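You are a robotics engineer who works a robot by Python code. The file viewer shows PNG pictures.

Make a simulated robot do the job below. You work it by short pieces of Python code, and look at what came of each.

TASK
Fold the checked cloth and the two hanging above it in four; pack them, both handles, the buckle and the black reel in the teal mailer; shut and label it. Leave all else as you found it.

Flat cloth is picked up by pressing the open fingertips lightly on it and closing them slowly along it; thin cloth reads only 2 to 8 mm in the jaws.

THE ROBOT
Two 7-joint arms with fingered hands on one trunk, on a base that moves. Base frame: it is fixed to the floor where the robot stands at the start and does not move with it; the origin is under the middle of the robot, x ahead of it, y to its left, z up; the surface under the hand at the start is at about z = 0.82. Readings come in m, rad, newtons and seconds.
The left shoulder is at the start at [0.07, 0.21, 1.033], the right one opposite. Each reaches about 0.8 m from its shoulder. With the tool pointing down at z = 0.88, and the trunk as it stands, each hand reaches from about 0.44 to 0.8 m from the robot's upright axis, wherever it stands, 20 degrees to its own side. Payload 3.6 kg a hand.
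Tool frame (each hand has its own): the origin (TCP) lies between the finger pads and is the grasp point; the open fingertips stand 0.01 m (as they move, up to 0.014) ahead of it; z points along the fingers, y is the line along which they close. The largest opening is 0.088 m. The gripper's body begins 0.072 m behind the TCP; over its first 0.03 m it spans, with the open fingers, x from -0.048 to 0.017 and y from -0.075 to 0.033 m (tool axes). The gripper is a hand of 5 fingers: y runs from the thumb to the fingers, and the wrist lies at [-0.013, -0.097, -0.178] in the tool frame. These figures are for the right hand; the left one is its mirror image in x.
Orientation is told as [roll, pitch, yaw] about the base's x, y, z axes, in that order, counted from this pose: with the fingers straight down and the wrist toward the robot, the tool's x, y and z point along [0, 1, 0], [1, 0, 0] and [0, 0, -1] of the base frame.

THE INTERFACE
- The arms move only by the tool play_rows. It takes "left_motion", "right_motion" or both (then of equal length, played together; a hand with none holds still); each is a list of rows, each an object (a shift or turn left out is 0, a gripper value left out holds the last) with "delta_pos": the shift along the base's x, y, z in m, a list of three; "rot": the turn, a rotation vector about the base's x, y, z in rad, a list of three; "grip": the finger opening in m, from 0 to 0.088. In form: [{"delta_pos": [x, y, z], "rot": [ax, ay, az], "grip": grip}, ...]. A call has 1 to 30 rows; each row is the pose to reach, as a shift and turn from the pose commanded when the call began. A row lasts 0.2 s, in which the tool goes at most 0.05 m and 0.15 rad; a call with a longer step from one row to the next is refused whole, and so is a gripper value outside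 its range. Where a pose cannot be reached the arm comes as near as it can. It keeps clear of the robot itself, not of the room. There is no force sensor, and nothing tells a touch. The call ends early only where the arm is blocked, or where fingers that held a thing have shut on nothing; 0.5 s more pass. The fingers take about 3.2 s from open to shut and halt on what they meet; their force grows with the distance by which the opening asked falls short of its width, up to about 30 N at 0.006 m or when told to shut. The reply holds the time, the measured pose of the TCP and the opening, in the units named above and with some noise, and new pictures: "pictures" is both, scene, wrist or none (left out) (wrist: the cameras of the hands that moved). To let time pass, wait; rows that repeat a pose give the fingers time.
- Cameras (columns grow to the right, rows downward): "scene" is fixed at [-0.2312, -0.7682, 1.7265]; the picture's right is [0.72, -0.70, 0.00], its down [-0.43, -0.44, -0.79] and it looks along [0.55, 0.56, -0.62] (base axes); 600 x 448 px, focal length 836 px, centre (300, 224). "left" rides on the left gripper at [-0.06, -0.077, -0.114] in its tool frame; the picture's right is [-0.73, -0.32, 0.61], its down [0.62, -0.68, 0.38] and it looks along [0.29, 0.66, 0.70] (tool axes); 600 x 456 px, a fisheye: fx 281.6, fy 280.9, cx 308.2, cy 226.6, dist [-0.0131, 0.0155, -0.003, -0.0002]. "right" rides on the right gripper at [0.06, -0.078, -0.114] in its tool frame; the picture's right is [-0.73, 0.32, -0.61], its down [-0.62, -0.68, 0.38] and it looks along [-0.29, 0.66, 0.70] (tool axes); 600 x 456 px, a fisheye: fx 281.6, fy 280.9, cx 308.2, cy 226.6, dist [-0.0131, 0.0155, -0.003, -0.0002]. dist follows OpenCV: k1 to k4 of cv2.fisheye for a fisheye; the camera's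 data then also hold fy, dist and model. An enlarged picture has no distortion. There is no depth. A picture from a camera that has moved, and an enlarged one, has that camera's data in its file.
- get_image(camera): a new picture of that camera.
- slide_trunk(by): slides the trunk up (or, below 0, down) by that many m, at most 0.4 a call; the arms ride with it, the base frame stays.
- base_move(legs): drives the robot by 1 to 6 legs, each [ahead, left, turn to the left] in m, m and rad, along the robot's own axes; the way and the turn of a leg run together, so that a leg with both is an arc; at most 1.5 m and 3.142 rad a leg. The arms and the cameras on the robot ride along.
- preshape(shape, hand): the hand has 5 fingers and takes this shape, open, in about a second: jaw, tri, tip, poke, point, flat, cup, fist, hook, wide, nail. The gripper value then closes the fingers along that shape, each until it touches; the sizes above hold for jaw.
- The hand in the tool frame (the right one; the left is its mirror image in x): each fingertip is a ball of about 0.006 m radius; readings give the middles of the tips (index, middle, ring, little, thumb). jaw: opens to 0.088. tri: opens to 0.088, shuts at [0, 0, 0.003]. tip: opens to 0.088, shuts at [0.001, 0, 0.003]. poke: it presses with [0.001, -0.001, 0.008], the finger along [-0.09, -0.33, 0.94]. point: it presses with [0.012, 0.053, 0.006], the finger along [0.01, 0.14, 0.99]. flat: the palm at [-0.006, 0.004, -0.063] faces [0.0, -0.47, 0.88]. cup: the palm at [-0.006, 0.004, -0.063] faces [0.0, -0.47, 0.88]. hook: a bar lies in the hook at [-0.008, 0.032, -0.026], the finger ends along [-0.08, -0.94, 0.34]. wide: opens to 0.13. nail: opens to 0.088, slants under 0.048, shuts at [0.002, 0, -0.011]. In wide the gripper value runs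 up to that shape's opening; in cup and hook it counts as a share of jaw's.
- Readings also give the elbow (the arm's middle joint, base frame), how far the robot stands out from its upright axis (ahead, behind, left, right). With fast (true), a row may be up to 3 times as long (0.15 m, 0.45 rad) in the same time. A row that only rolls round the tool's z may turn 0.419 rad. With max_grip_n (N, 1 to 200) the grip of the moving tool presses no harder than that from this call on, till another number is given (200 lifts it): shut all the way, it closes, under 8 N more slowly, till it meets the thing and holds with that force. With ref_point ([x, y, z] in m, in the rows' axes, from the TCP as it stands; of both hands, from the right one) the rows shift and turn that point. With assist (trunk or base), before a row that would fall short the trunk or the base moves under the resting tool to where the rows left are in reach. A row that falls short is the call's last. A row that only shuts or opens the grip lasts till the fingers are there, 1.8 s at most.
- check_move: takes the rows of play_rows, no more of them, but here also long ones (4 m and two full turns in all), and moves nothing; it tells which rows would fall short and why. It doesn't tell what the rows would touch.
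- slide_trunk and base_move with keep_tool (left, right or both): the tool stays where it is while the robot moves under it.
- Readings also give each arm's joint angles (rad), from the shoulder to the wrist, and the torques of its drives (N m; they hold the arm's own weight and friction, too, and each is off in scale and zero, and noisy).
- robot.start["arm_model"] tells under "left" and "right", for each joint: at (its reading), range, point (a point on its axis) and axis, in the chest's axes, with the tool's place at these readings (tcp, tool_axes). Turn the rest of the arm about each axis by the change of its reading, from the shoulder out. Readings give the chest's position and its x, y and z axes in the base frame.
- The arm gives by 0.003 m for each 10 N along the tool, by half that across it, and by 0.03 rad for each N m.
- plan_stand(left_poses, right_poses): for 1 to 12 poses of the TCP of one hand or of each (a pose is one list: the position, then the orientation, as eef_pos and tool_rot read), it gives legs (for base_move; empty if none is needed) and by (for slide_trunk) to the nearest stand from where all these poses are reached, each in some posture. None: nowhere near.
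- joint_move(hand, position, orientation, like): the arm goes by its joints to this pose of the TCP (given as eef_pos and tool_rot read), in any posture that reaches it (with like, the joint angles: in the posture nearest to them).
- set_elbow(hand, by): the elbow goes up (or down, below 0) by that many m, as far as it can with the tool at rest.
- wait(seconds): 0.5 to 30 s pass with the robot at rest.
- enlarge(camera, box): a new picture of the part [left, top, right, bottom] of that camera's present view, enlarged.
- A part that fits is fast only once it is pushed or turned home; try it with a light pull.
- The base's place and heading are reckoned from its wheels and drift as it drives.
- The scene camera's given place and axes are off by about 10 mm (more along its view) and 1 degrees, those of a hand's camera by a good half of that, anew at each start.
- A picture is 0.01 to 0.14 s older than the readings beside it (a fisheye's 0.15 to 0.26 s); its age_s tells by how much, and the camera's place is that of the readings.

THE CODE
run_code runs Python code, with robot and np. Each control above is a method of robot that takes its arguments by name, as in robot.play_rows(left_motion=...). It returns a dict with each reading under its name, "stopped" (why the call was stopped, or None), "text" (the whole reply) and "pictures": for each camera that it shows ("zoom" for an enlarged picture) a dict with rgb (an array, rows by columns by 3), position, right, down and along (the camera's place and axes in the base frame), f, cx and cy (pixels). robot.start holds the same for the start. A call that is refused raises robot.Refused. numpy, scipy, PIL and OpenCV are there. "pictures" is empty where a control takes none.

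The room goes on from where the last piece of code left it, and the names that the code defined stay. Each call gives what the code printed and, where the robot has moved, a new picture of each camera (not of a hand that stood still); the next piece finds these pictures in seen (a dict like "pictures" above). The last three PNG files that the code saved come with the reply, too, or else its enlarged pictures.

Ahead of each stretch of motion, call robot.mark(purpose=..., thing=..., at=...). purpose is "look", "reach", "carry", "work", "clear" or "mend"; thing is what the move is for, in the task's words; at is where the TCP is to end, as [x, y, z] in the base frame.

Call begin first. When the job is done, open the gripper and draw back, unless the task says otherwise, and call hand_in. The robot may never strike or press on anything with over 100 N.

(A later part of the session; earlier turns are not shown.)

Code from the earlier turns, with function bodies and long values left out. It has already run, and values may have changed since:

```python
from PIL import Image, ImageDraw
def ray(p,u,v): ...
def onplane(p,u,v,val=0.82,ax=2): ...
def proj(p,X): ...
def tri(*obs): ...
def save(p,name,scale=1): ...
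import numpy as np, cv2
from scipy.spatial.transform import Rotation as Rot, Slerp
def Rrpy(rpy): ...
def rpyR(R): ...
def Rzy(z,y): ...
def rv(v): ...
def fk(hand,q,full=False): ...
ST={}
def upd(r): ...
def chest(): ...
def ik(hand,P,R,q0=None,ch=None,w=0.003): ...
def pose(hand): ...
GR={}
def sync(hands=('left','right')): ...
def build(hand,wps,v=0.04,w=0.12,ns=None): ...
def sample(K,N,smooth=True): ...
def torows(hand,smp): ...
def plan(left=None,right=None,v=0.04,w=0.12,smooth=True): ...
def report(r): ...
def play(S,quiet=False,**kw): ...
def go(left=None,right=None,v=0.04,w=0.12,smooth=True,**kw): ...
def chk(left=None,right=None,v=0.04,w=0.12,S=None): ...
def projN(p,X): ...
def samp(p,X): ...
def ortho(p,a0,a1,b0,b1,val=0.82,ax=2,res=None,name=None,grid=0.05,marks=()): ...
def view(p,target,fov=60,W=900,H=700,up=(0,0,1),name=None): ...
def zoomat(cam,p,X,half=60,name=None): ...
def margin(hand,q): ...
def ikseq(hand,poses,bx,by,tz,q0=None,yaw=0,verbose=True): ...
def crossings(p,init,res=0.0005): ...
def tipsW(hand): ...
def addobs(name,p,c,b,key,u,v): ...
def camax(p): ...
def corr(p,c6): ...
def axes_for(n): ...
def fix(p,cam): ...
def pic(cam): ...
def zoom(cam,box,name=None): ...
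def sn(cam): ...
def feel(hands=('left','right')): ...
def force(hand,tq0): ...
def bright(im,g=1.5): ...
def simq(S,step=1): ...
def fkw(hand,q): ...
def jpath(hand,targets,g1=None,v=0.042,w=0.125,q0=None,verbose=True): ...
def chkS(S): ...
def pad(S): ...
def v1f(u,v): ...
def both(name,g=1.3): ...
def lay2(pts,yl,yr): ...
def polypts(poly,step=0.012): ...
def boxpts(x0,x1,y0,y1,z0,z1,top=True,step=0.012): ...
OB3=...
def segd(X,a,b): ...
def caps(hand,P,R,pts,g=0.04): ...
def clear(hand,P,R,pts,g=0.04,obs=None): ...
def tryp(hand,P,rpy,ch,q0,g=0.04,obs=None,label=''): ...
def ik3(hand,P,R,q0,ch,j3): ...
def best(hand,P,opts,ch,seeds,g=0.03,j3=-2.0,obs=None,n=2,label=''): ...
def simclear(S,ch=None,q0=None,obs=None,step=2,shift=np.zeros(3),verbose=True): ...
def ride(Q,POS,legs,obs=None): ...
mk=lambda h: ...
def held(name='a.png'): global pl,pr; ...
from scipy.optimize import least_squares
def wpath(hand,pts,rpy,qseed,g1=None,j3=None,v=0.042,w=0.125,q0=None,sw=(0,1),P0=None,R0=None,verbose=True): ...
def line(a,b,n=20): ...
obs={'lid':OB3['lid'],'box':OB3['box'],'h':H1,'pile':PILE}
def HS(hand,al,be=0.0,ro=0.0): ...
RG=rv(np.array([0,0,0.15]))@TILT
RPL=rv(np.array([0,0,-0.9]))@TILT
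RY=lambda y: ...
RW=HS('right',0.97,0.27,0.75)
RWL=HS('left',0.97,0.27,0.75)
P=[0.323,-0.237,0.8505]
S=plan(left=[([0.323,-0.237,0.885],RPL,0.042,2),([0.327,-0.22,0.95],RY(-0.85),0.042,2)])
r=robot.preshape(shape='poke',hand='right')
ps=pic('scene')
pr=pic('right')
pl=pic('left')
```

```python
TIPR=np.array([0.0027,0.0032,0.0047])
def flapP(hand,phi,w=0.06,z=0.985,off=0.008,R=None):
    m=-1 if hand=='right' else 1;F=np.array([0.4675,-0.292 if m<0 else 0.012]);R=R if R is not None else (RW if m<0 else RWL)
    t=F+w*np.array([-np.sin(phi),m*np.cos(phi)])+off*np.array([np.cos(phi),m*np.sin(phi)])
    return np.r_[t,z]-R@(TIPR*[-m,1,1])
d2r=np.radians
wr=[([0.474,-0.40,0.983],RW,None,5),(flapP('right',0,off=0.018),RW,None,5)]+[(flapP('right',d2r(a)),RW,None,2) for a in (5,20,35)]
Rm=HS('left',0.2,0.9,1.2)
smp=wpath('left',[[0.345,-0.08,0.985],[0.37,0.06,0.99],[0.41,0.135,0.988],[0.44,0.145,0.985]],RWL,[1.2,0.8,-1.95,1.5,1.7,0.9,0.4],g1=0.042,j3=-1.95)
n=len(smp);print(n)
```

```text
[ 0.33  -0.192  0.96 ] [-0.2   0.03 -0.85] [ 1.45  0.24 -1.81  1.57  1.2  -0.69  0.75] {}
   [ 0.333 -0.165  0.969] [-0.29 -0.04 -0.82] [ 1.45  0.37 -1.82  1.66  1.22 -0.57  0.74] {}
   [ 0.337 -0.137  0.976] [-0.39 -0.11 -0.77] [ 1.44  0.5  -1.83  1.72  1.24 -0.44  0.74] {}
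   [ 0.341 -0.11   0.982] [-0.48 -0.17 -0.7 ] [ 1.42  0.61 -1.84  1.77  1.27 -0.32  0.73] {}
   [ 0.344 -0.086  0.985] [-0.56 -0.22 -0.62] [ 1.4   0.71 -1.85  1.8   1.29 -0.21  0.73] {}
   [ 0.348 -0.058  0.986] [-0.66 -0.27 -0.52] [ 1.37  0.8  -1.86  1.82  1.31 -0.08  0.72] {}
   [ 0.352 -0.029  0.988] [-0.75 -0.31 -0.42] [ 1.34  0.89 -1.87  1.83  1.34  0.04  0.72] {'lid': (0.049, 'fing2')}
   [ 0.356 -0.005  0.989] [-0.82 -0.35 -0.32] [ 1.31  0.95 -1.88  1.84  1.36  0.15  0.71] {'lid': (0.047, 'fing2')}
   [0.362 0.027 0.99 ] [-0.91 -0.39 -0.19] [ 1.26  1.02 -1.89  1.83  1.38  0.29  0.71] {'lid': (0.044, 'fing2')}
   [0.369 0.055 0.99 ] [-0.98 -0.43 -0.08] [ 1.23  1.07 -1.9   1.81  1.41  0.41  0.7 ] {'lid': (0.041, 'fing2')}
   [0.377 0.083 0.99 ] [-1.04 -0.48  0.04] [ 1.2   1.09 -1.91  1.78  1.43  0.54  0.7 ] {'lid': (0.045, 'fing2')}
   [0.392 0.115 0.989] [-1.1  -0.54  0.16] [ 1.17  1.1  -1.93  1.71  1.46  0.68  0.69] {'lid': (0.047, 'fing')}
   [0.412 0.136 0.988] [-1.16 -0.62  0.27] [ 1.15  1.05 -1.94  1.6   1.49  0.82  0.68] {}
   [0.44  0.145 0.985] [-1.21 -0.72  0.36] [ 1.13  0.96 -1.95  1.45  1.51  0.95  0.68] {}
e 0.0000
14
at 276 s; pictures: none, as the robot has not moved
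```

```python
Sr=plan(right=wr);n=len(Sr['right'])
S={'left':wpath.resample(n),'right':Sr['right']}
q=np.array(ST['right_joint angles'])
for P,R,g in S['right'][::3]:
    q,e,a=ik('right',P,R,q);print(P.round(3),q.round(2),g)
if chkS(S):
    robot.mark(purpose='work',thing='teal mailer',at=list(S['right'][-1][0]))
    play(S);feel();ps=pic('scene');pr=pic('right');pl=pic('left');zoom('scene',[380,120,580,380],'a.png')
```

```text
[ 0.449 -0.421  0.984] [ 1.12  0.98 -1.97  1.06  1.23  1.06  1.16] 0.0
[ 0.47  -0.406  0.983] [ 1.12  0.9  -1.97  0.99  1.24  1.04  1.17] 0.0
[ 0.479 -0.38   0.983] [ 1.13  0.87 -1.95  1.03  1.28  1.    1.11] 0.0
[ 0.482 -0.356  0.982] [ 1.12  0.86 -1.93  1.08  1.31  0.96  1.04] 0.0
[ 0.459 -0.356  0.982] [ 1.12  0.93 -1.92  1.2   1.33  0.97  0.96] 0.0
[ 0.436 -0.35   0.982] [ 1.1   0.99 -1.92  1.32  1.35  0.96  0.88] 0.0
16 rows; every row is in reach
t=280.2 stopped=None
 left p=[0.4402 0.144  0.9843] rpy=[-1.211 -0.716  0.359] w=0.0412 err=[ 0.0002 -0.001  -0.0007] q=[ 0.14  0.39 -0.03  1.45  2.31 -0.54 -1.06]
 right p=[ 0.4362 -0.3501  0.9823] rpy=[ 1.211 -0.717 -0.358] w=0.0000 err=[0.0002 0.     0.0001] q=[ 1.1   1.   -1.91  1.33  1.35  0.96  0.88]
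left cmd [0.44  0.145 0.985] err [ 0.0002 -0.001  -0.0007] w 0.0412 tq [10.18, 6.79, 1.92, 8.44, 0.3, -0.2, 0.42]
    tips [[-0.0074, 0.0262, 0.0027], [0.0071, 0.0266, 0.004], [-0.0005, -0.0282, 0.0021]] lowest [1.     0.9897 0.9721 0.9653 0.9596]
right cmd [ 0.436  -0.3501  0.9822] err [0.0002 0.     0.0001] w 0.0 tq [10.91, 4.08, 4.66, 0.55, -0.06, 0.57, 0.07]
    tips [[0.0019, 0.0026, 0.0035], [-0.0082, -0.0029, -0.038], [0.0055, -0.0035, -0.0334]] lowest [0.9784 0.9787 0.9701 0.9625 0.9867]
at 280 s; pictures: scene, right, left, a.png
```

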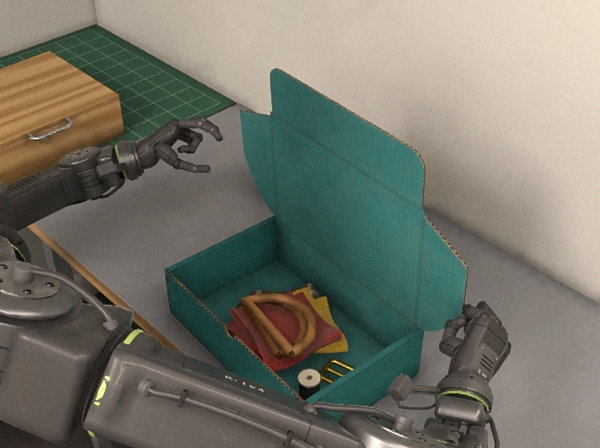

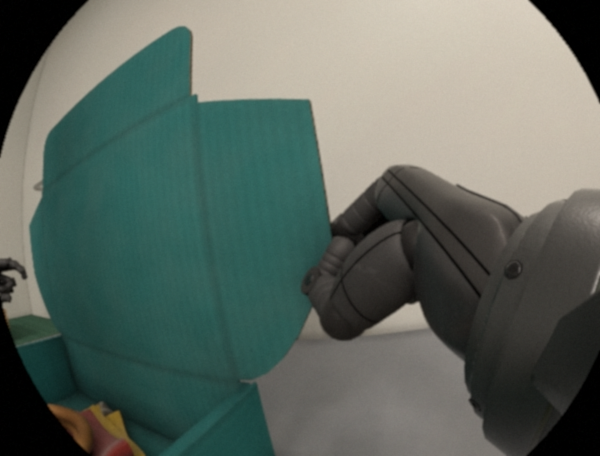

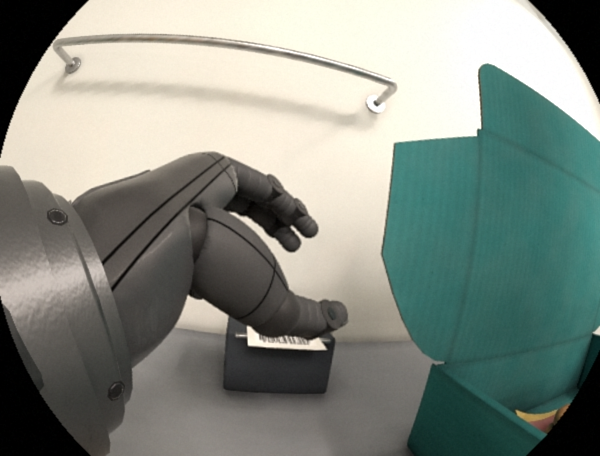

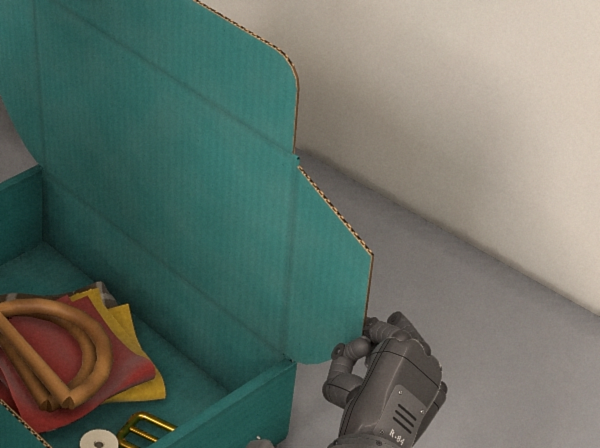

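```python
from PIL import ImageDraw
# box frame: origin at the middle of the lid hinge on the table; X to the back (away from robot), Y left
BX=dict(D=0.2045,Wo=0.1635,Wi=0.1545,H=0.911,LW=0.152,LL=0.198,TW=0.148,TL=0.079)
FL=[(0.003,0),(0.006,0.014),(0.013,0.028),(0.024,0.041),(0.043,0.056),(0.064,0.068),(0.088,0.080),(0.165,0.080),(0.192,0)]
def bframe(b): return np.array([b[0],b[1],0.0]),rv(np.array([0,0,b[2]]))
def lidpt(b,r,y,off=0.0):
    th=b[3];o,Rz=bframe(b);e=np.array([-np.sin(th),0,np.cos(th)]);n=np.array([np.cos(th),0,np.sin(th)])
    return o+Rz@(np.array([0,y,BX['H']])+r*e+off*n)
def dustpt(b,m,r,w,off=0.0):
    ph=b[4] if m<0 else b[5]
    return lidpt(b,r,m*(BX['LW']+w*np.cos(ph)+off*np.sin(ph)),-w*np.sin(ph)+off*np.cos(ph))
def tuckpt(b,t,y,off=0.0):
    ps_=b[6];return lidpt(b,BX['LL']+t*np.cos(ps_)+off*np.sin(ps_),y,-t*np.sin(ps_)+off*np.cos(ps_))
def bpt(b,x,y,z):
    o,Rz=bframe(b);return o+Rz@np.array([x,y,z])
def medges(b):
    E=[];D,Wo,H=BX['D'],BX['Wo'],BX['H']
    top=[bpt(b,0.004,Wo,H),bpt(b,-D,Wo,H),bpt(b,-D,-Wo,H),bpt(b,0.004,-Wo,H)];bot=[p-[0,0,H-0.82] for p in top]
    E+=[top,bot]+[[a,c] for a,c in zip(top,bot)]
    E+=[[lidpt(b,0,BX['LW']),lidpt(b,BX['LL'],BX['LW']),lidpt(b,BX['LL'],-BX['LW']),lidpt(b,0,-BX['LW']),lidpt(b,0,BX['LW'])]]
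    for m in (-1,1): E.append([dustpt(b,m,r,w) for r,w in FL])
    a=np.linspace(0,1.57,5);T,W=BX['TL'],BX['TW'];c=[(T-0.02+0.02*np.sin(x),W-0.02+0.02*np.cos(x)) for x in a]
    E.append([tuckpt(b,0,W)]+[tuckpt(b,t,y) for t,y in c]+[tuckpt(b,t,-y) for t,y in c[::-1]]+[tuckpt(b,0,-W)])
    return E
def overlay(p,b,name=None,sc=2,g=1.2):
    im=Image.fromarray(bright(p['rgb'],g)).resize((p['rgb'].shape[1]*sc,p['rgb'].shape[0]*sc),Image.LANCZOS);d=ImageDraw.Draw(im)
    for L in medges(b):
        for A,B_ in zip(L[:-1],L[1:]):
            X=np.linspace(A,B_,12)
            if min((X-np.array(p['position']))@np.array(p['along']))<0.005: continue
            d.line([tuple((np.array(proj(p,x)).ravel()[:2]+0.0)*sc) for x in X],fill=(255,0,255),width=1)
    if name: im.save(name)
    return np.array(im)
FEAT={'FLt':lambda b:bpt(b,-BX['D'],BX['Wo'],BX['H']),'FLb':lambda b:bpt(b,-BX['D'],BX['Wo'],0.82),'FRt':lambda b:bpt(b,-BX['D'],-BX['Wo'],BX['H']),'FRb':lambda b:bpt(b,-BX['D'],-BX['Wo'],0.82),
 'BRt':lambda b:bpt(b,0.004,-BX['Wo'],BX['H']),'BRb':lambda b:bpt(b,0.004,-BX['Wo'],0.82),'BLt':lambda b:bpt(b,0.004,BX['Wo'],BX['H']),'BLb':lambda b:bpt(b,0.004,BX['Wo'],0.82),
 'LR':lambda b:lidpt(b,BX['LL'],-BX['LW']),'LL':lambda b:lidpt(b,BX['LL'],BX['LW']),
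 'DR':lambda b:dustpt(b,-1,0.165,0.08),'DL':lambda b:dustpt(b,1,0.165,0.08),'DR2':lambda b:dustpt(b,-1,0.088,0.08),'DL2':lambda b:dustpt(b,1,0.088,0.08),
 'TR':lambda b:tuckpt(b,BX['TL']-0.0059,-BX['TW']+0.0059),'TL':lambda b:tuckpt(b,BX['TL']-0.0059,BX['TW']-0.0059)}
B0=np.array([0.4675,-0.1405,0,0,0,0,0.0])
def fitbox(obs_,b0,wt=0.3):
    def res(b):
        out=[]
        for p,k,u,v in obs_:
            o,d=ray(p,u,v);X=FEAT[k](b)-o;d=d/np.linalg.norm(d);out+=list((X-d*(X@d))*1000*(0.5 if np.linalg.norm(X)>0.8 else 1))
        return out+list((b-b0)*wt)
    s=least_squares(res,b0);r=np.array(s.fun[:-7]).reshape(-1,3)
    print('box',s.x[:2].round(4),'yaw %.1f lid %.1f dustR %.1f dustL %.1f tuck %.1f'%tuple(np.degrees(s.x[2:])),[(o[1],round(float(np.linalg.norm(x)),1)) for o,x in zip(obs_,r)]);return s.x
print(type(ray(ps,1,1)),np.shape(ray(ps,1,1)),proj(ps,[0.4,0,0.9]))
B=fitbox([(ps,'FLt',166,270),(ps,'FLb',169,311),(ps,'BRt',423,329),(ps,'BRb',419,372),(ps,'LR',422,207),(ps,'LL',270,114),(ps,'DR',468,267),(ps,'DL',241,110),
 (pr,'DR',311,100),(pr,'DR2',331,226),(pr,'LR',197,95),(pr,'BRt',257,383),(pl,'DL',393,143),(pl,'DL2',382,256),(pl,'LL',477,130),(pl,'BLt',431,364),(pl,'BLb',407,449),(pl,'TL',482,66),(pr,'TR',189,29)],B0)
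overlay(ps,B,'a.png');overlay(pr,B,'b.png');overlay(pl,B,'c.png');
```

```text
<class 'numpy.ndarray'> (3,) [253.5086 244.7871]
Traceback (most recent call last):
  File "code141", line 49, in <module>
    B=fitbox([(ps,'FLt',166,270),(ps,'FLb',169,311),(ps,'BRt',423,329),(ps,'BRb',419,372),(ps,'LR',422,207),(ps,'LL',270,114),(ps,'DR',468,267),(ps,'DL',241,110),
  File "code141", line 46, in fitbox
    s=least_squares(res,b0);r=np.array(s.fun[:-7]).reshape(-1,3)
  File "code141", line 44, in res
    o,d=ray(p,u,v);X=FEAT[k](b)-o;d=d/np.linalg.norm(d);out+=list((X-d*(X@d))*1000*(0.5 if np.linalg.norm(X)>0.8 else 1))
    ^^^
ValueError: too many values to unpack (expected 2)
at 280 s; pictures: none, as the robot has not moved
```

```python
def fitbox(obs_,b0,wt=0.3):
    def res(b):
        out=[]
        for p,k,u,v in obs_:
            d=ray(p,u,v);X=FEAT[k](b)-np.array(p['position']);d=d/np.linalg.norm(d);out+=list((X-d*(X@d))*1000*(0.5 if np.linalg.norm(X)>0.8 else 1))
        return out+list((b-b0)*wt)
    s=least_squares(res,b0);r=np.array(s.fun[:-7]).reshape(-1,3)
    print('box',s.x[:2].round(4),'yaw %.1f lid %.1f dustR %.1f dustL %.1f tuck %.1f'%tuple(np.degrees(s.x[2:])),[(o[1],round(float(np.linalg.norm(x)),1)) for o,x in zip(obs_,r)]);return s.x
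B=fitbox([(ps,'FLt',166,270),(ps,'FLb',169,311),(ps,'BRt',423,329),(ps,'BRb',419,372),(ps,'LR',422,207),(ps,'LL',270,114),(ps,'DR',468,267),(ps,'DL',241,110),
 (pr,'DR',311,100),(pr,'DR2',331,226),(pr,'LR',197,95),(pr,'BRt',257,383),(pl,'DL',393,143),(pl,'DL2',382,256),(pl,'LL',477,130),(pl,'BLt',431,364),(pl,'BLb',407,449),(pl,'TL',482,66),(pr,'TR',189,29)],B0)
overlay(ps,B,'a.png');overlay(pr,B,'b.png');overlay(pl,B,'c.png');
```

```text
box [ 0.4489 -0.1399] yaw -4.3 lid 1.8 dustR 5.0 dustL -0.8 tuck -0.0 [('FLt', 2.7), ('FLb', 2.4), ('BRt', 0.5), ('BRb', 2.6), ('LR', 3.9), ('LL', 2.2), ('DR', 1.1), ('DL', 0.8), ('DR', 0.5), ('DR2', 8.8), ('LR', 1.9), ('BRt', 1.9), ('DL', 3.0), ('DL2', 5.2), ('LL', 1.9), ('BLt', 2.1), ('BLb', 4.1), ('TL', 1.8), ('TR', 0.7)]
at 280 s; pictures: a.png, b.png, c.png
```

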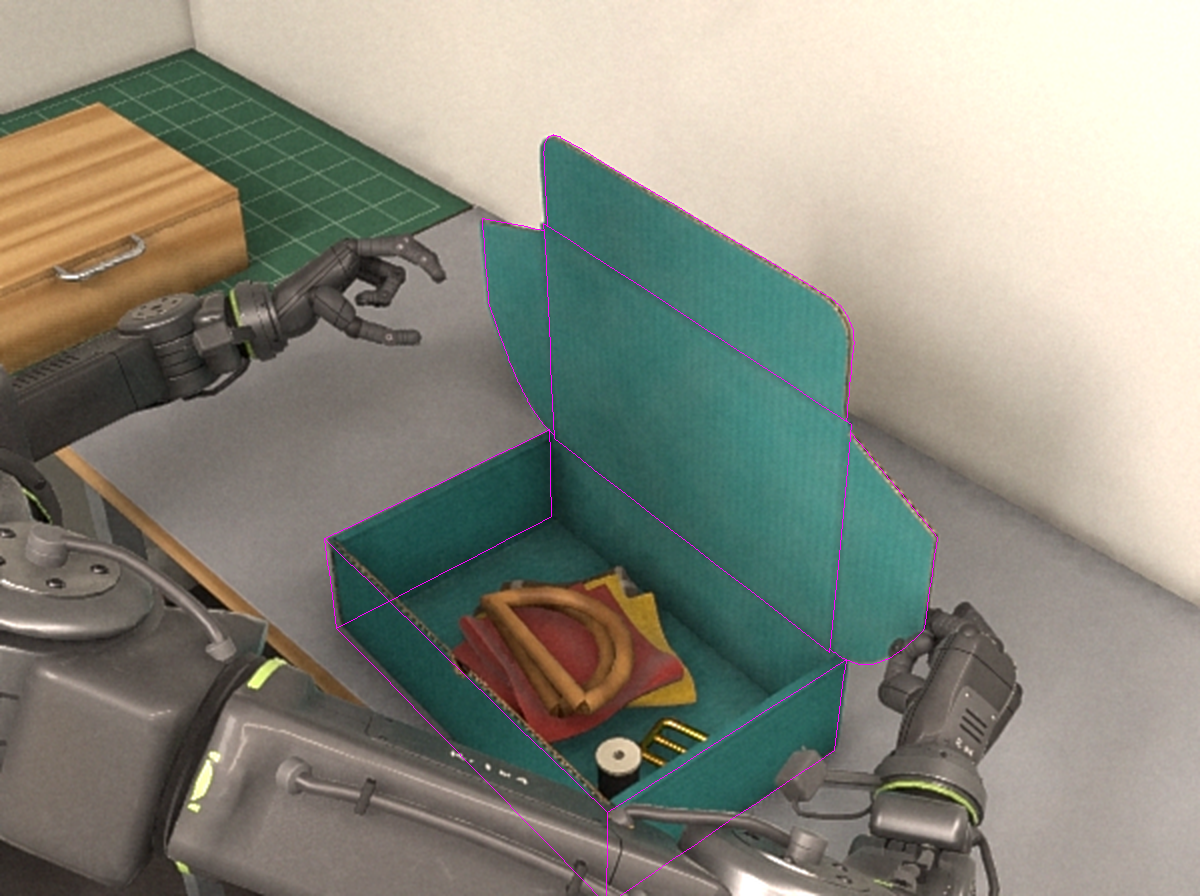

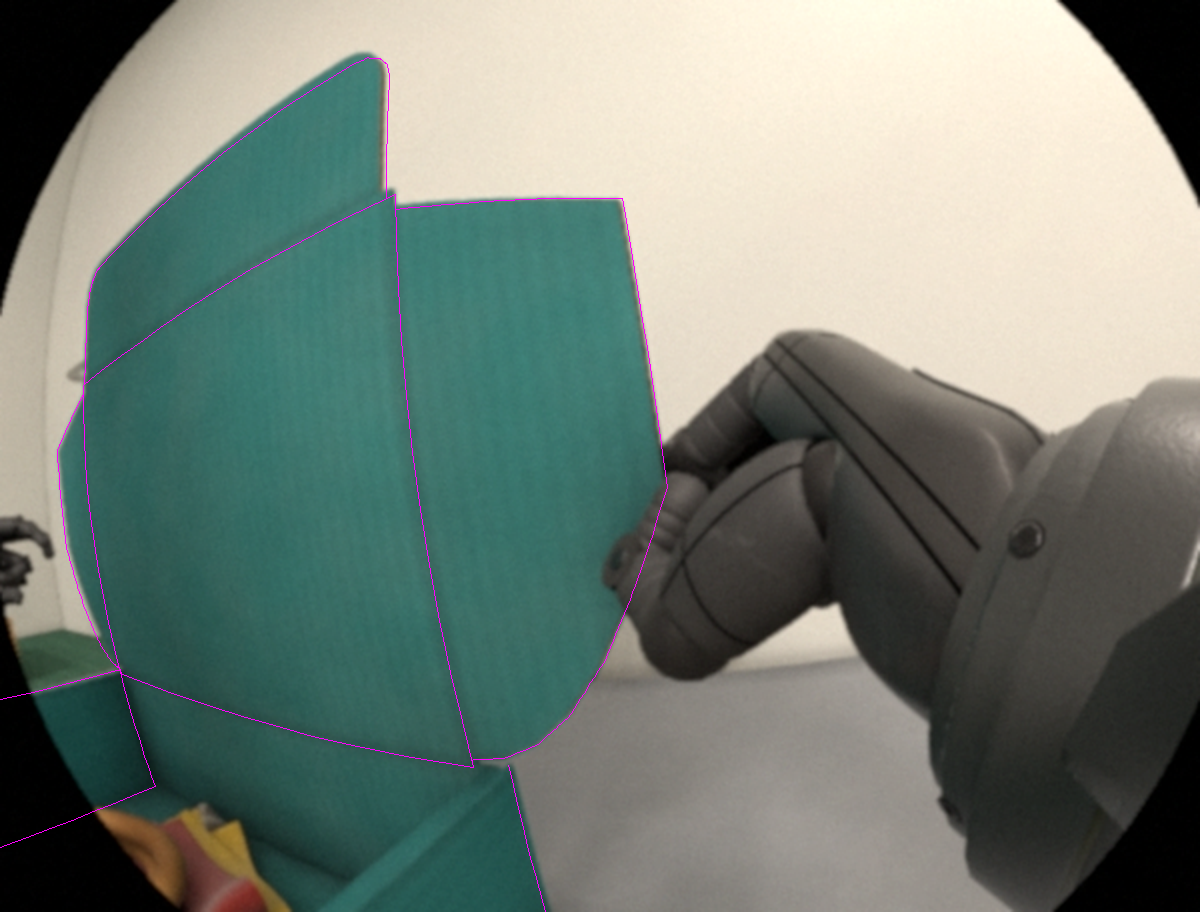

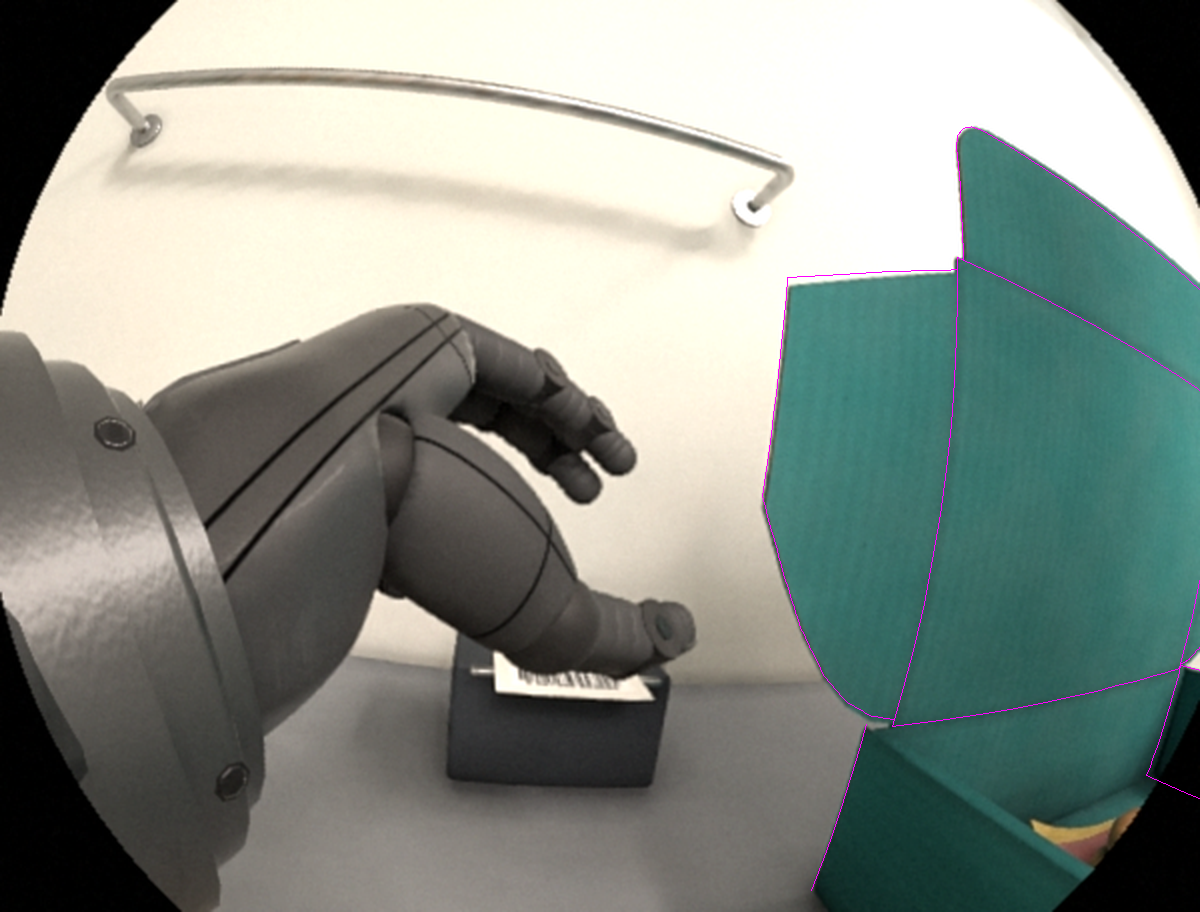

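```python
def boxobs(b):
    def poly(L,n=0.008):
        out=[]
        for A,C in zip(L[:-1],L[1:]): out+=list(np.linspace(A,C,max(2,int(np.linalg.norm(A-C)/n))))
        return out
    D,Wo,H=BX['D'],BX['Wo'],BX['H'];box=[]
    for z in (0.83,0.85,0.87,0.89,H):
        for W in (Wo,BX['Wi']): box+=poly([bpt(b,0,W,z),bpt(b,-D,W,z),bpt(b,-D,-W,z),bpt(b,0,-W,z),bpt(b,0,W,z)])
    lid=[lidpt(b,r,y) for r in np.linspace(0,0.198,21) for y in np.linspace(-0.152,0.152,31)]
    tk=[tuckpt(b,t,y) for t in np.linspace(0,0.079,9) for y in np.linspace(-0.148,0.148,30)]
    fr,fw=np.array(FL).T;du={m:[dustpt(b,m,r,w) for r in np.linspace(0.003,0.192,22) for w in np.linspace(0,np.interp(r,fr,fw),8)] for m in (-1,1)}
    return {'box':np.array(box),'lid':np.array(lid),'tuck':np.array(tk),'dR':np.array(du[-1]),'dL':np.array(du[1]),'disp':OB3['disp']}
OBX=boxobs(B)
z=zoomat('left',pl,bpt(B,-0.1,0.16,0.88),100)
RFL=Rrpy([-0.4,0,B[2]]);PF=bpt(B,-0.2028,0.122,0.893);print(PF,ST['left_elbow'] if 'left_elbow' in ST else [k for k in ST])
S=plan(left=[([0.36,0.10,0.985],rv(0.35*Rot.from_matrix(RFL@RWL.T).as_rotvec())@RWL,0.04),(PF+[0.008,0.02,0.06],RFL,0.04),(PF,RFL,0.04)])
Q=simclear(S,obs=OBX);print(robot.check_move(left_motion=torows('left',S['left']))['text'])
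q=np.array(ST['left_joint angles'])
for P,R,g in S['left']:
    q,e,a=ik('left',P,R,q);print(P.round(3),q.round(2),(fk('left',q,True)[2][3]@chest()[1].T+chest()[0]).round(2))
```

```text
[ 0.2557 -0.0032  0.893 ] [-0.013, 0.253, 0.982]
left maxerr 0.035 minmargin 0.04 q [ 1.58  0.68 -2.53  2.16  2.82  0.82 -0.45] el [0.17 0.31 1.24] {'dL': (0.043, 'fing', 0), 'box': (-0.007, 'fing2', 11)}
every row is in reach
left fingertips at the last pose, as now bent (base frame): [[0.281, -0.014, 0.893], [0.283, -0.001, 0.886], [0.252, 0.035, 0.928], [0.252, 0.046, 0.928], [0.227, -0.002, 0.891]]
[0.419 0.135 0.985] [ 0.07  0.52 -0.13  1.61  2.26 -0.38 -0.93] [-0.03  0.29  0.99]
[0.398 0.124 0.985] [ 0.03  0.68 -0.26  1.74  2.24 -0.21 -0.81] [-0.04  0.32  1.02]
[0.379 0.112 0.985] [ 0.08  0.89 -0.46  1.87  2.31 -0.   -0.74] [-0.04  0.37  1.06]
[0.36  0.1   0.985] [ 0.21  1.06 -0.71  1.98  2.47  0.17 -0.79] [-0.02  0.39  1.1 ]
[0.341 0.087 0.984] [ 0.43  1.16 -0.98  2.08  2.75  0.31 -0.97] [-0.    0.41  1.13]
[0.322 0.072 0.981] [ 0.9   1.22 -1.51  2.18  2.82  0.47 -0.91] [0.03 0.41 1.18]
[0.303 0.058 0.977] [ 1.56  1.11 -2.25  2.25  2.82  0.63 -0.69] [0.08 0.4  1.24]
[0.286 0.043 0.97 ] [ 1.78  0.94 -2.53  2.29  2.82  0.72 -0.53] [0.12 0.37 1.28]
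[0.272 0.029 0.962] [ 1.75  0.9  -2.53  2.3   2.82  0.75 -0.53] [0.13 0.36 1.27]
[0.264 0.017 0.953] [ 1.71  0.85 -2.53  2.28  2.82  0.74 -0.52] [0.14 0.35 1.26]
[0.258 0.006 0.929] [ 1.66  0.78 -2.53  2.25  2.82  0.79 -0.49] [0.15 0.34 1.25]
[ 0.256 -0.003  0.893] [ 1.58  0.68 -2.53  2.16  2.82  0.82 -0.45] [0.17 0.31 1.24]
at 280 s; pictures: scene, 514_zoom.png
```

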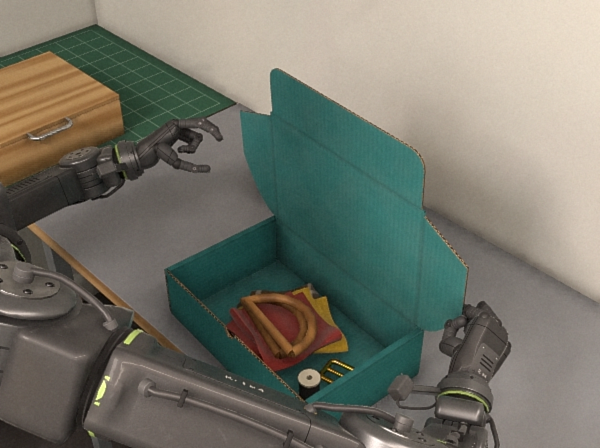

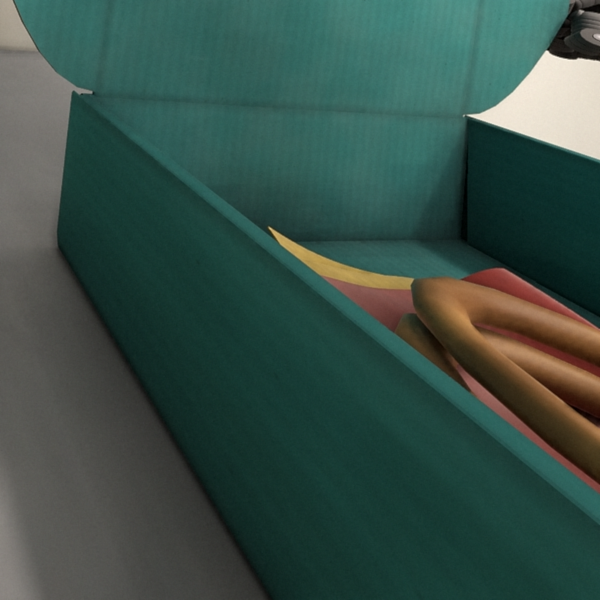

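```python
def vstop(hand,b,R,zf=0.894,gap=0.001,tips=None):
    m=1 if hand=='left' else -1;T=(np.array(ST[hand+'_fingertips']) if tips is None else tips)@R.T;o,Rz=bframe(b);Tb=T@Rz
    Y=m*(BX['Wo']+0.006+gap-min(m*Tb[0,1],m*Tb[1,1]));X=-BX['D']-0.006-gap-Tb[4,0];z=zf-T[0,2]
    print('tips in box frame',(Tb+[X,Y,z])[[0,1,4]].round(3).tolist());return bpt(b,X,Y,z)
sync();GR['right']=0;GR['left']=0.042
for al,be,ro in ((0.85,0.5,0.35),(0.9,0.45,0.25)):
    RV=HS('left',al,be,ro);PV=vstop('left',B,RV,0.897);print(PV.round(3),'wrist',(PV+RV@[0.013,-0.097,-0.178]).round(3),'cam',(PV+RV@[-0.06,-0.077,-0.114]).round(3))
    S=plan(left=[([0.34,0.125,0.955],None,0.042),(PV-0.04*RV[:,2],RV,0.042),(PV,RV,0.042,3)])
    Q=simclear(S,obs=OBX);chkS(S)
    q=np.array(ST['left_joint angles'])
    for P,R,g in S['left']:
        q,e,a=ik('left',P,R,q);print(P.round(3),q.round(2),(fk('left',q,True)[2][3]@chest()[1].T+chest()[0]).round(2))
```

```text
tips in box frame [[-0.168, 0.17, 0.897], [-0.168, 0.178, 0.885], [-0.212, 0.145, 0.875]]
[0.27  0.036 0.884] wrist [0.088 0.112 0.93 ] cam [0.144 0.039 0.965]
left maxerr 0.000 minmargin 0.39 q [-0.42  0.34 -0.33  2.01  2.3   0.24 -1.12] el [-0.17  0.23  0.98] {'box': (-0.002, 'thumb', 10)}
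11 rows; every row is in reach
[0.402 0.139 0.975] [ 0.01  0.38  0.01  1.57  2.31 -0.53 -1.08] [-0.05  0.25  0.97]
[0.368 0.133 0.965] [-0.11  0.36  0.04  1.66  2.32 -0.54 -1.11] [-0.08  0.25  0.97]
[0.34  0.125 0.955] [-0.2   0.32  0.07  1.72  2.32 -0.55 -1.15] [-0.11  0.24  0.97]
[0.315 0.115 0.944] [-0.32  0.33  0.04  1.84  2.29 -0.41 -1.11] [-0.14  0.24  0.97]
[0.29  0.102 0.933] [-0.42  0.34 -0.01  1.95  2.26 -0.26 -1.07] [-0.17  0.24  0.98]
[0.268 0.088 0.922] [-0.5   0.35 -0.08  2.03  2.25 -0.11 -1.06] [-0.19  0.24  0.99]
[0.253 0.074 0.912] [-0.54  0.38 -0.17  2.09  2.27  0.07 -1.06] [-0.2   0.25  1.  ]
[0.247 0.062 0.903] [-0.53  0.42 -0.27  2.13  2.33  0.25 -1.09] [-0.2   0.26  1.  ]
[0.249 0.052 0.896] [-0.51  0.38 -0.28  2.09  2.31  0.23 -1.1 ] [-0.2   0.25  0.99]
[0.257 0.043 0.89 ] [-0.48  0.35 -0.3   2.06  2.3   0.23 -1.11] [-0.19  0.24  0.99]
[0.27  0.036 0.884] [-0.42  0.34 -0.33  2.01  2.3   0.24 -1.12] [-0.17  0.23  0.98]
tips in box frame [[-0.168, 0.17, 0.897], [-0.168, 0.177, 0.884], [-0.212, 0.143, 0.879]]
[0.271 0.034 0.886] wrist [0.09  0.116 0.93 ] cam [0.147 0.046 0.971]
left maxerr 0.000 minmargin 0.40 q [-0.41  0.37 -0.34  2.01  2.36  0.24 -1.05] el [-0.17  0.24  0.98] {'box': (0.001, 'thumb', 10)}
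11 rows; every row is in reach
[0.402 0.139 0.975] [ 0.01  0.38  0.01  1.57  2.31 -0.53 -1.08] [-0.05  0.25  0.97]
[0.368 0.133 0.965] [-0.11  0.36  0.04  1.66  2.32 -0.54 -1.11] [-0.08  0.25  0.97]
[0.34  0.125 0.955] [-0.2   0.32  0.07  1.72  2.32 -0.55 -1.15] [-0.11  0.24  0.97]
[0.315 0.115 0.944] [-0.31  0.33  0.03  1.84  2.3  -0.41 -1.09] [-0.14  0.24  0.97]
[0.29  0.102 0.933] [-0.41  0.35 -0.02  1.94  2.28 -0.27 -1.05] [-0.17  0.24  0.98]
[0.269 0.088 0.922] [-0.49  0.37 -0.09  2.02  2.28 -0.11 -1.02] [-0.19  0.25  0.99]
[0.254 0.075 0.912] [-0.53  0.41 -0.17  2.08  2.32  0.06 -1.01] [-0.2   0.26  1.  ]
[0.248 0.063 0.903] [-0.52  0.45 -0.27  2.12  2.39  0.24 -1.02] [-0.19  0.27  1.  ]
[0.25  0.053 0.896] [-0.5   0.41 -0.29  2.09  2.37  0.23 -1.03] [-0.19  0.25  1.  ]
[0.257 0.043 0.891] [-0.47  0.39 -0.31  2.05  2.36  0.23 -1.04] [-0.18  0.25  0.99]
[0.271 0.034 0.886] [-0.41  0.37 -0.34  2.01  2.36  0.24 -1.05] [-0.17  0.24  0.98]
at 280 s; pictures: scene
```

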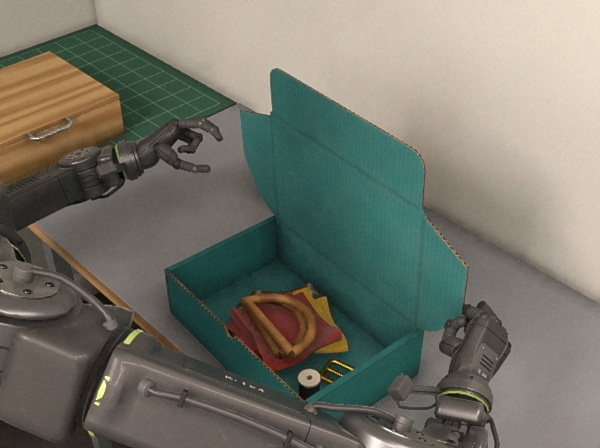

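```python
RV=HS('left',0.87,0.45,0.28);PV=vstop('left',B,RV,0.896,gap=0.0015)
S=plan(left=[([0.34,0.125,0.955],None,0.042),(PV-0.04*RV[:,2],RV,0.042),(PV,RV,0.042,3)])
robot.mark(purpose='reach',thing='teal mailer',at=list(PV))
play(S);feel();ps=pic('scene');pr=pic('right');pl=pic('left')
zoomat('left',pl,PV,90,'a.png');zoom('scene',[110,220,250,340],'b.png');zoomat('right',pr,pose('right')[0]+[-0.01,-0.01,0],60,'c.png');
```

```text
tips in box frame [[-0.169, 0.171, 0.896], [-0.169, 0.178, 0.883], [-0.212, 0.143, 0.877]]
t=283.1 stopped=None
 left p=[0.2695 0.0352 0.8847] rpy=[-1.103 -0.251  0.576] w=0.0416 err=[-0.0002  0.0003  0.0004] q=[-0.43  0.33 -0.32  2.    2.28  0.22 -1.02]
 right p=[ 0.4362 -0.3503  0.9822] rpy=[ 1.211 -0.717 -0.36 ] w=0.0000 err=[ 0.     -0.0002 -0.0001] q=[ 1.1   1.   -1.91  1.32  1.35  0.96  0.88]
left cmd [0.2697 0.0349 0.8843] err [-0.0002  0.0003  0.0004] w 0.0416 tq [1.86, 3.86, 0.06, 9.29, -0.11, -0.39, 0.36]
    tips [[-0.0071, 0.0274, 0.0031], [0.0071, 0.0266, 0.004], [-0.0005, -0.0282, 0.0021]] lowest [0.8903 0.8774 0.8792 0.8729 0.8712]
right cmd [ 0.4362 -0.3501  0.9823] err [ 0.     -0.0002 -0.0001] w 0.0 tq [10.59, 3.19, 4.83, 0.4, -0.06, 0.68, 0.11]
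    tips [[0.0024, 0.0003, 0.0029], [-0.0082, -0.0029, -0.038], [0.0054, -0.0026, -0.0347]] lowest [0.9773 0.9786 0.97   0.9624 0.9875]
at 283 s; pictures: scene, left, a.png, b.png, c.png
```

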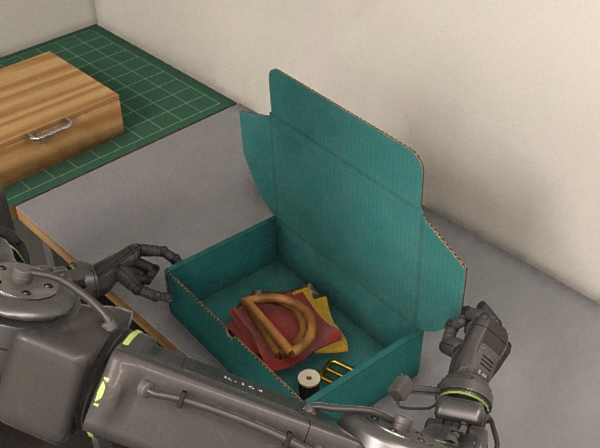

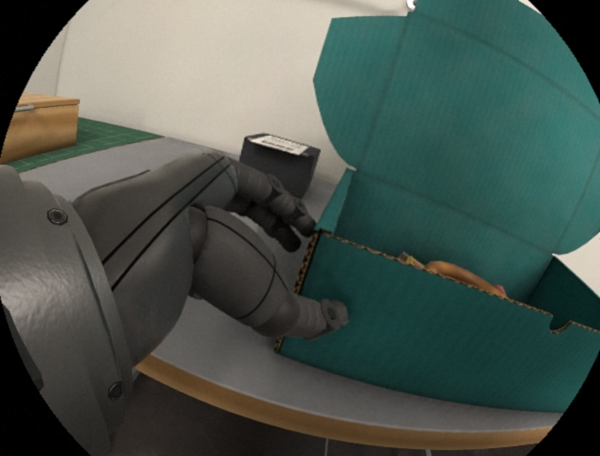

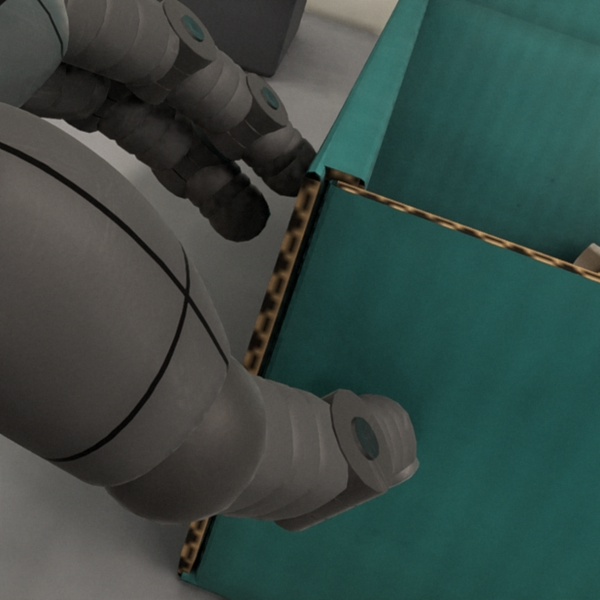

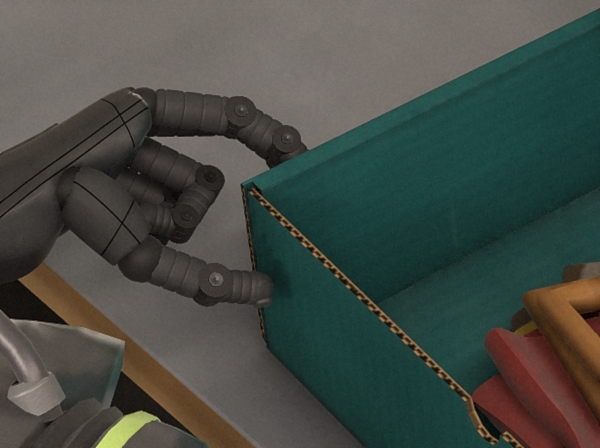

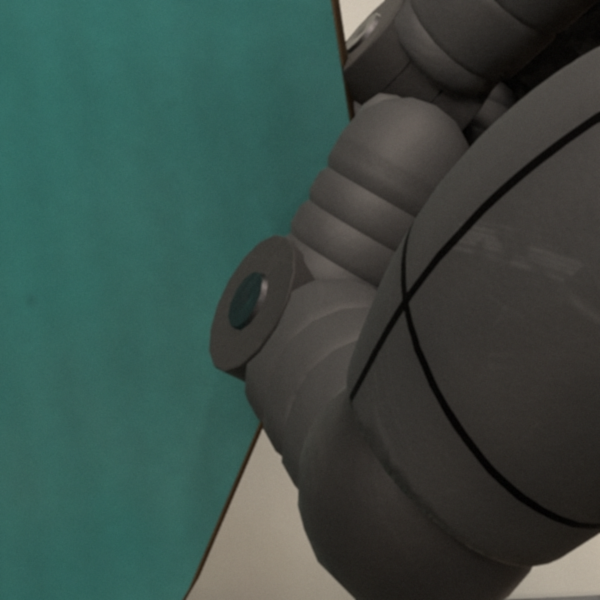

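```python
def pivot(b,yaw,m=1):
    c=bpt(b,-BX['D'],m*BX['Wo'],0);b2=b.copy();b2[2]=yaw;b2[:2]+=(c-bpt(b2,-BX['D'],m*BX['Wo'],0))[:2];return b2
def tipflap(b,m,phi,w=0.054,r=0.074,off=0.0075,R=None):
    b=b.copy();b[4 if m<0 else 5]=phi;R=R if R is not None else (RW if m<0 else RWL)
    return dustpt(b,m,r,w,off)-R@(np.array([0.0024,0.001,0.0035])*[-m,1,1])
print('now',pose('right')[0],tipflap(B,-1,B[4]).round(4))
W=[]
for a,yw in ((18,-3.0),(30,-1.7),(40,-0.8),(50,0)):
    b=pivot(B,d2r(yw));b[1]+=0.001;P=tipflap(b,-1,d2r(a));W.append((P,RW,0,2));print(a,P.round(4))
B1=b
robot.mark(purpose='work',thing='teal mailer',at=list(P))
play(plan(right=W));feel();ps=pic('scene');pr=pic('right');pl=pic('left')
B1[4]=d2r(50);overlay(ps,B1,'a.png');overlay(pr,B1,'b.png');overlay(pl,B1,'c.png');
```

```text
now [ 0.4362 -0.3503  0.9822] [ 0.4325 -0.3497  0.9836]
18 [ 0.4286 -0.3433  0.9833]
30 [ 0.4263 -0.3358  0.9829]
40 [ 0.4238 -0.3286  0.9827]
50 [ 0.4212 -0.3205  0.9824]
t=285.2 stopped=None
 left p=[0.2693 0.0369 0.8848] rpy=[-1.103 -0.251  0.581] w=0.0424 err=[-0.0004  0.002   0.0005] q=[-0.43  0.33 -0.31  2.    2.28  0.22 -1.02]
 right p=[ 0.4212 -0.3233  0.9826] rpy=[ 1.213 -0.717 -0.363] w=0.0000 err=[-0.     -0.0028  0.0002] q=[ 1.07  1.01 -1.88  1.45  1.4   0.94  0.74]
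left cmd [0.2697 0.0349 0.8843] err [-0.0004  0.002   0.0005] w 0.0424 tq [1.5, 2.11, -1.63, 9.83, -0.14, -1.11, 0.33]
    tips [[-0.0063, 0.0284, 0.0028], [0.0071, 0.0266, 0.004], [-0.0005, -0.0282, 0.0021]] lowest [0.8901 0.8775 0.8793 0.873  0.8713]
right cmd [ 0.4212 -0.3205  0.9824] err [-0.     -0.0028  0.0002] w 0.0 tq [9.81, 0.68, 5.14, 4.06, -0.94, 0.49, 0.1]
    tips [[0.0011, 0.0046, 0.0041], [-0.0082, -0.0029, -0.038], [0.0054, -0.0026, -0.0347]] lowest [0.9793 0.9789 0.9704 0.9627 0.9879]
at 285 s; pictures: scene, right, a.png, b.png, c.png
```

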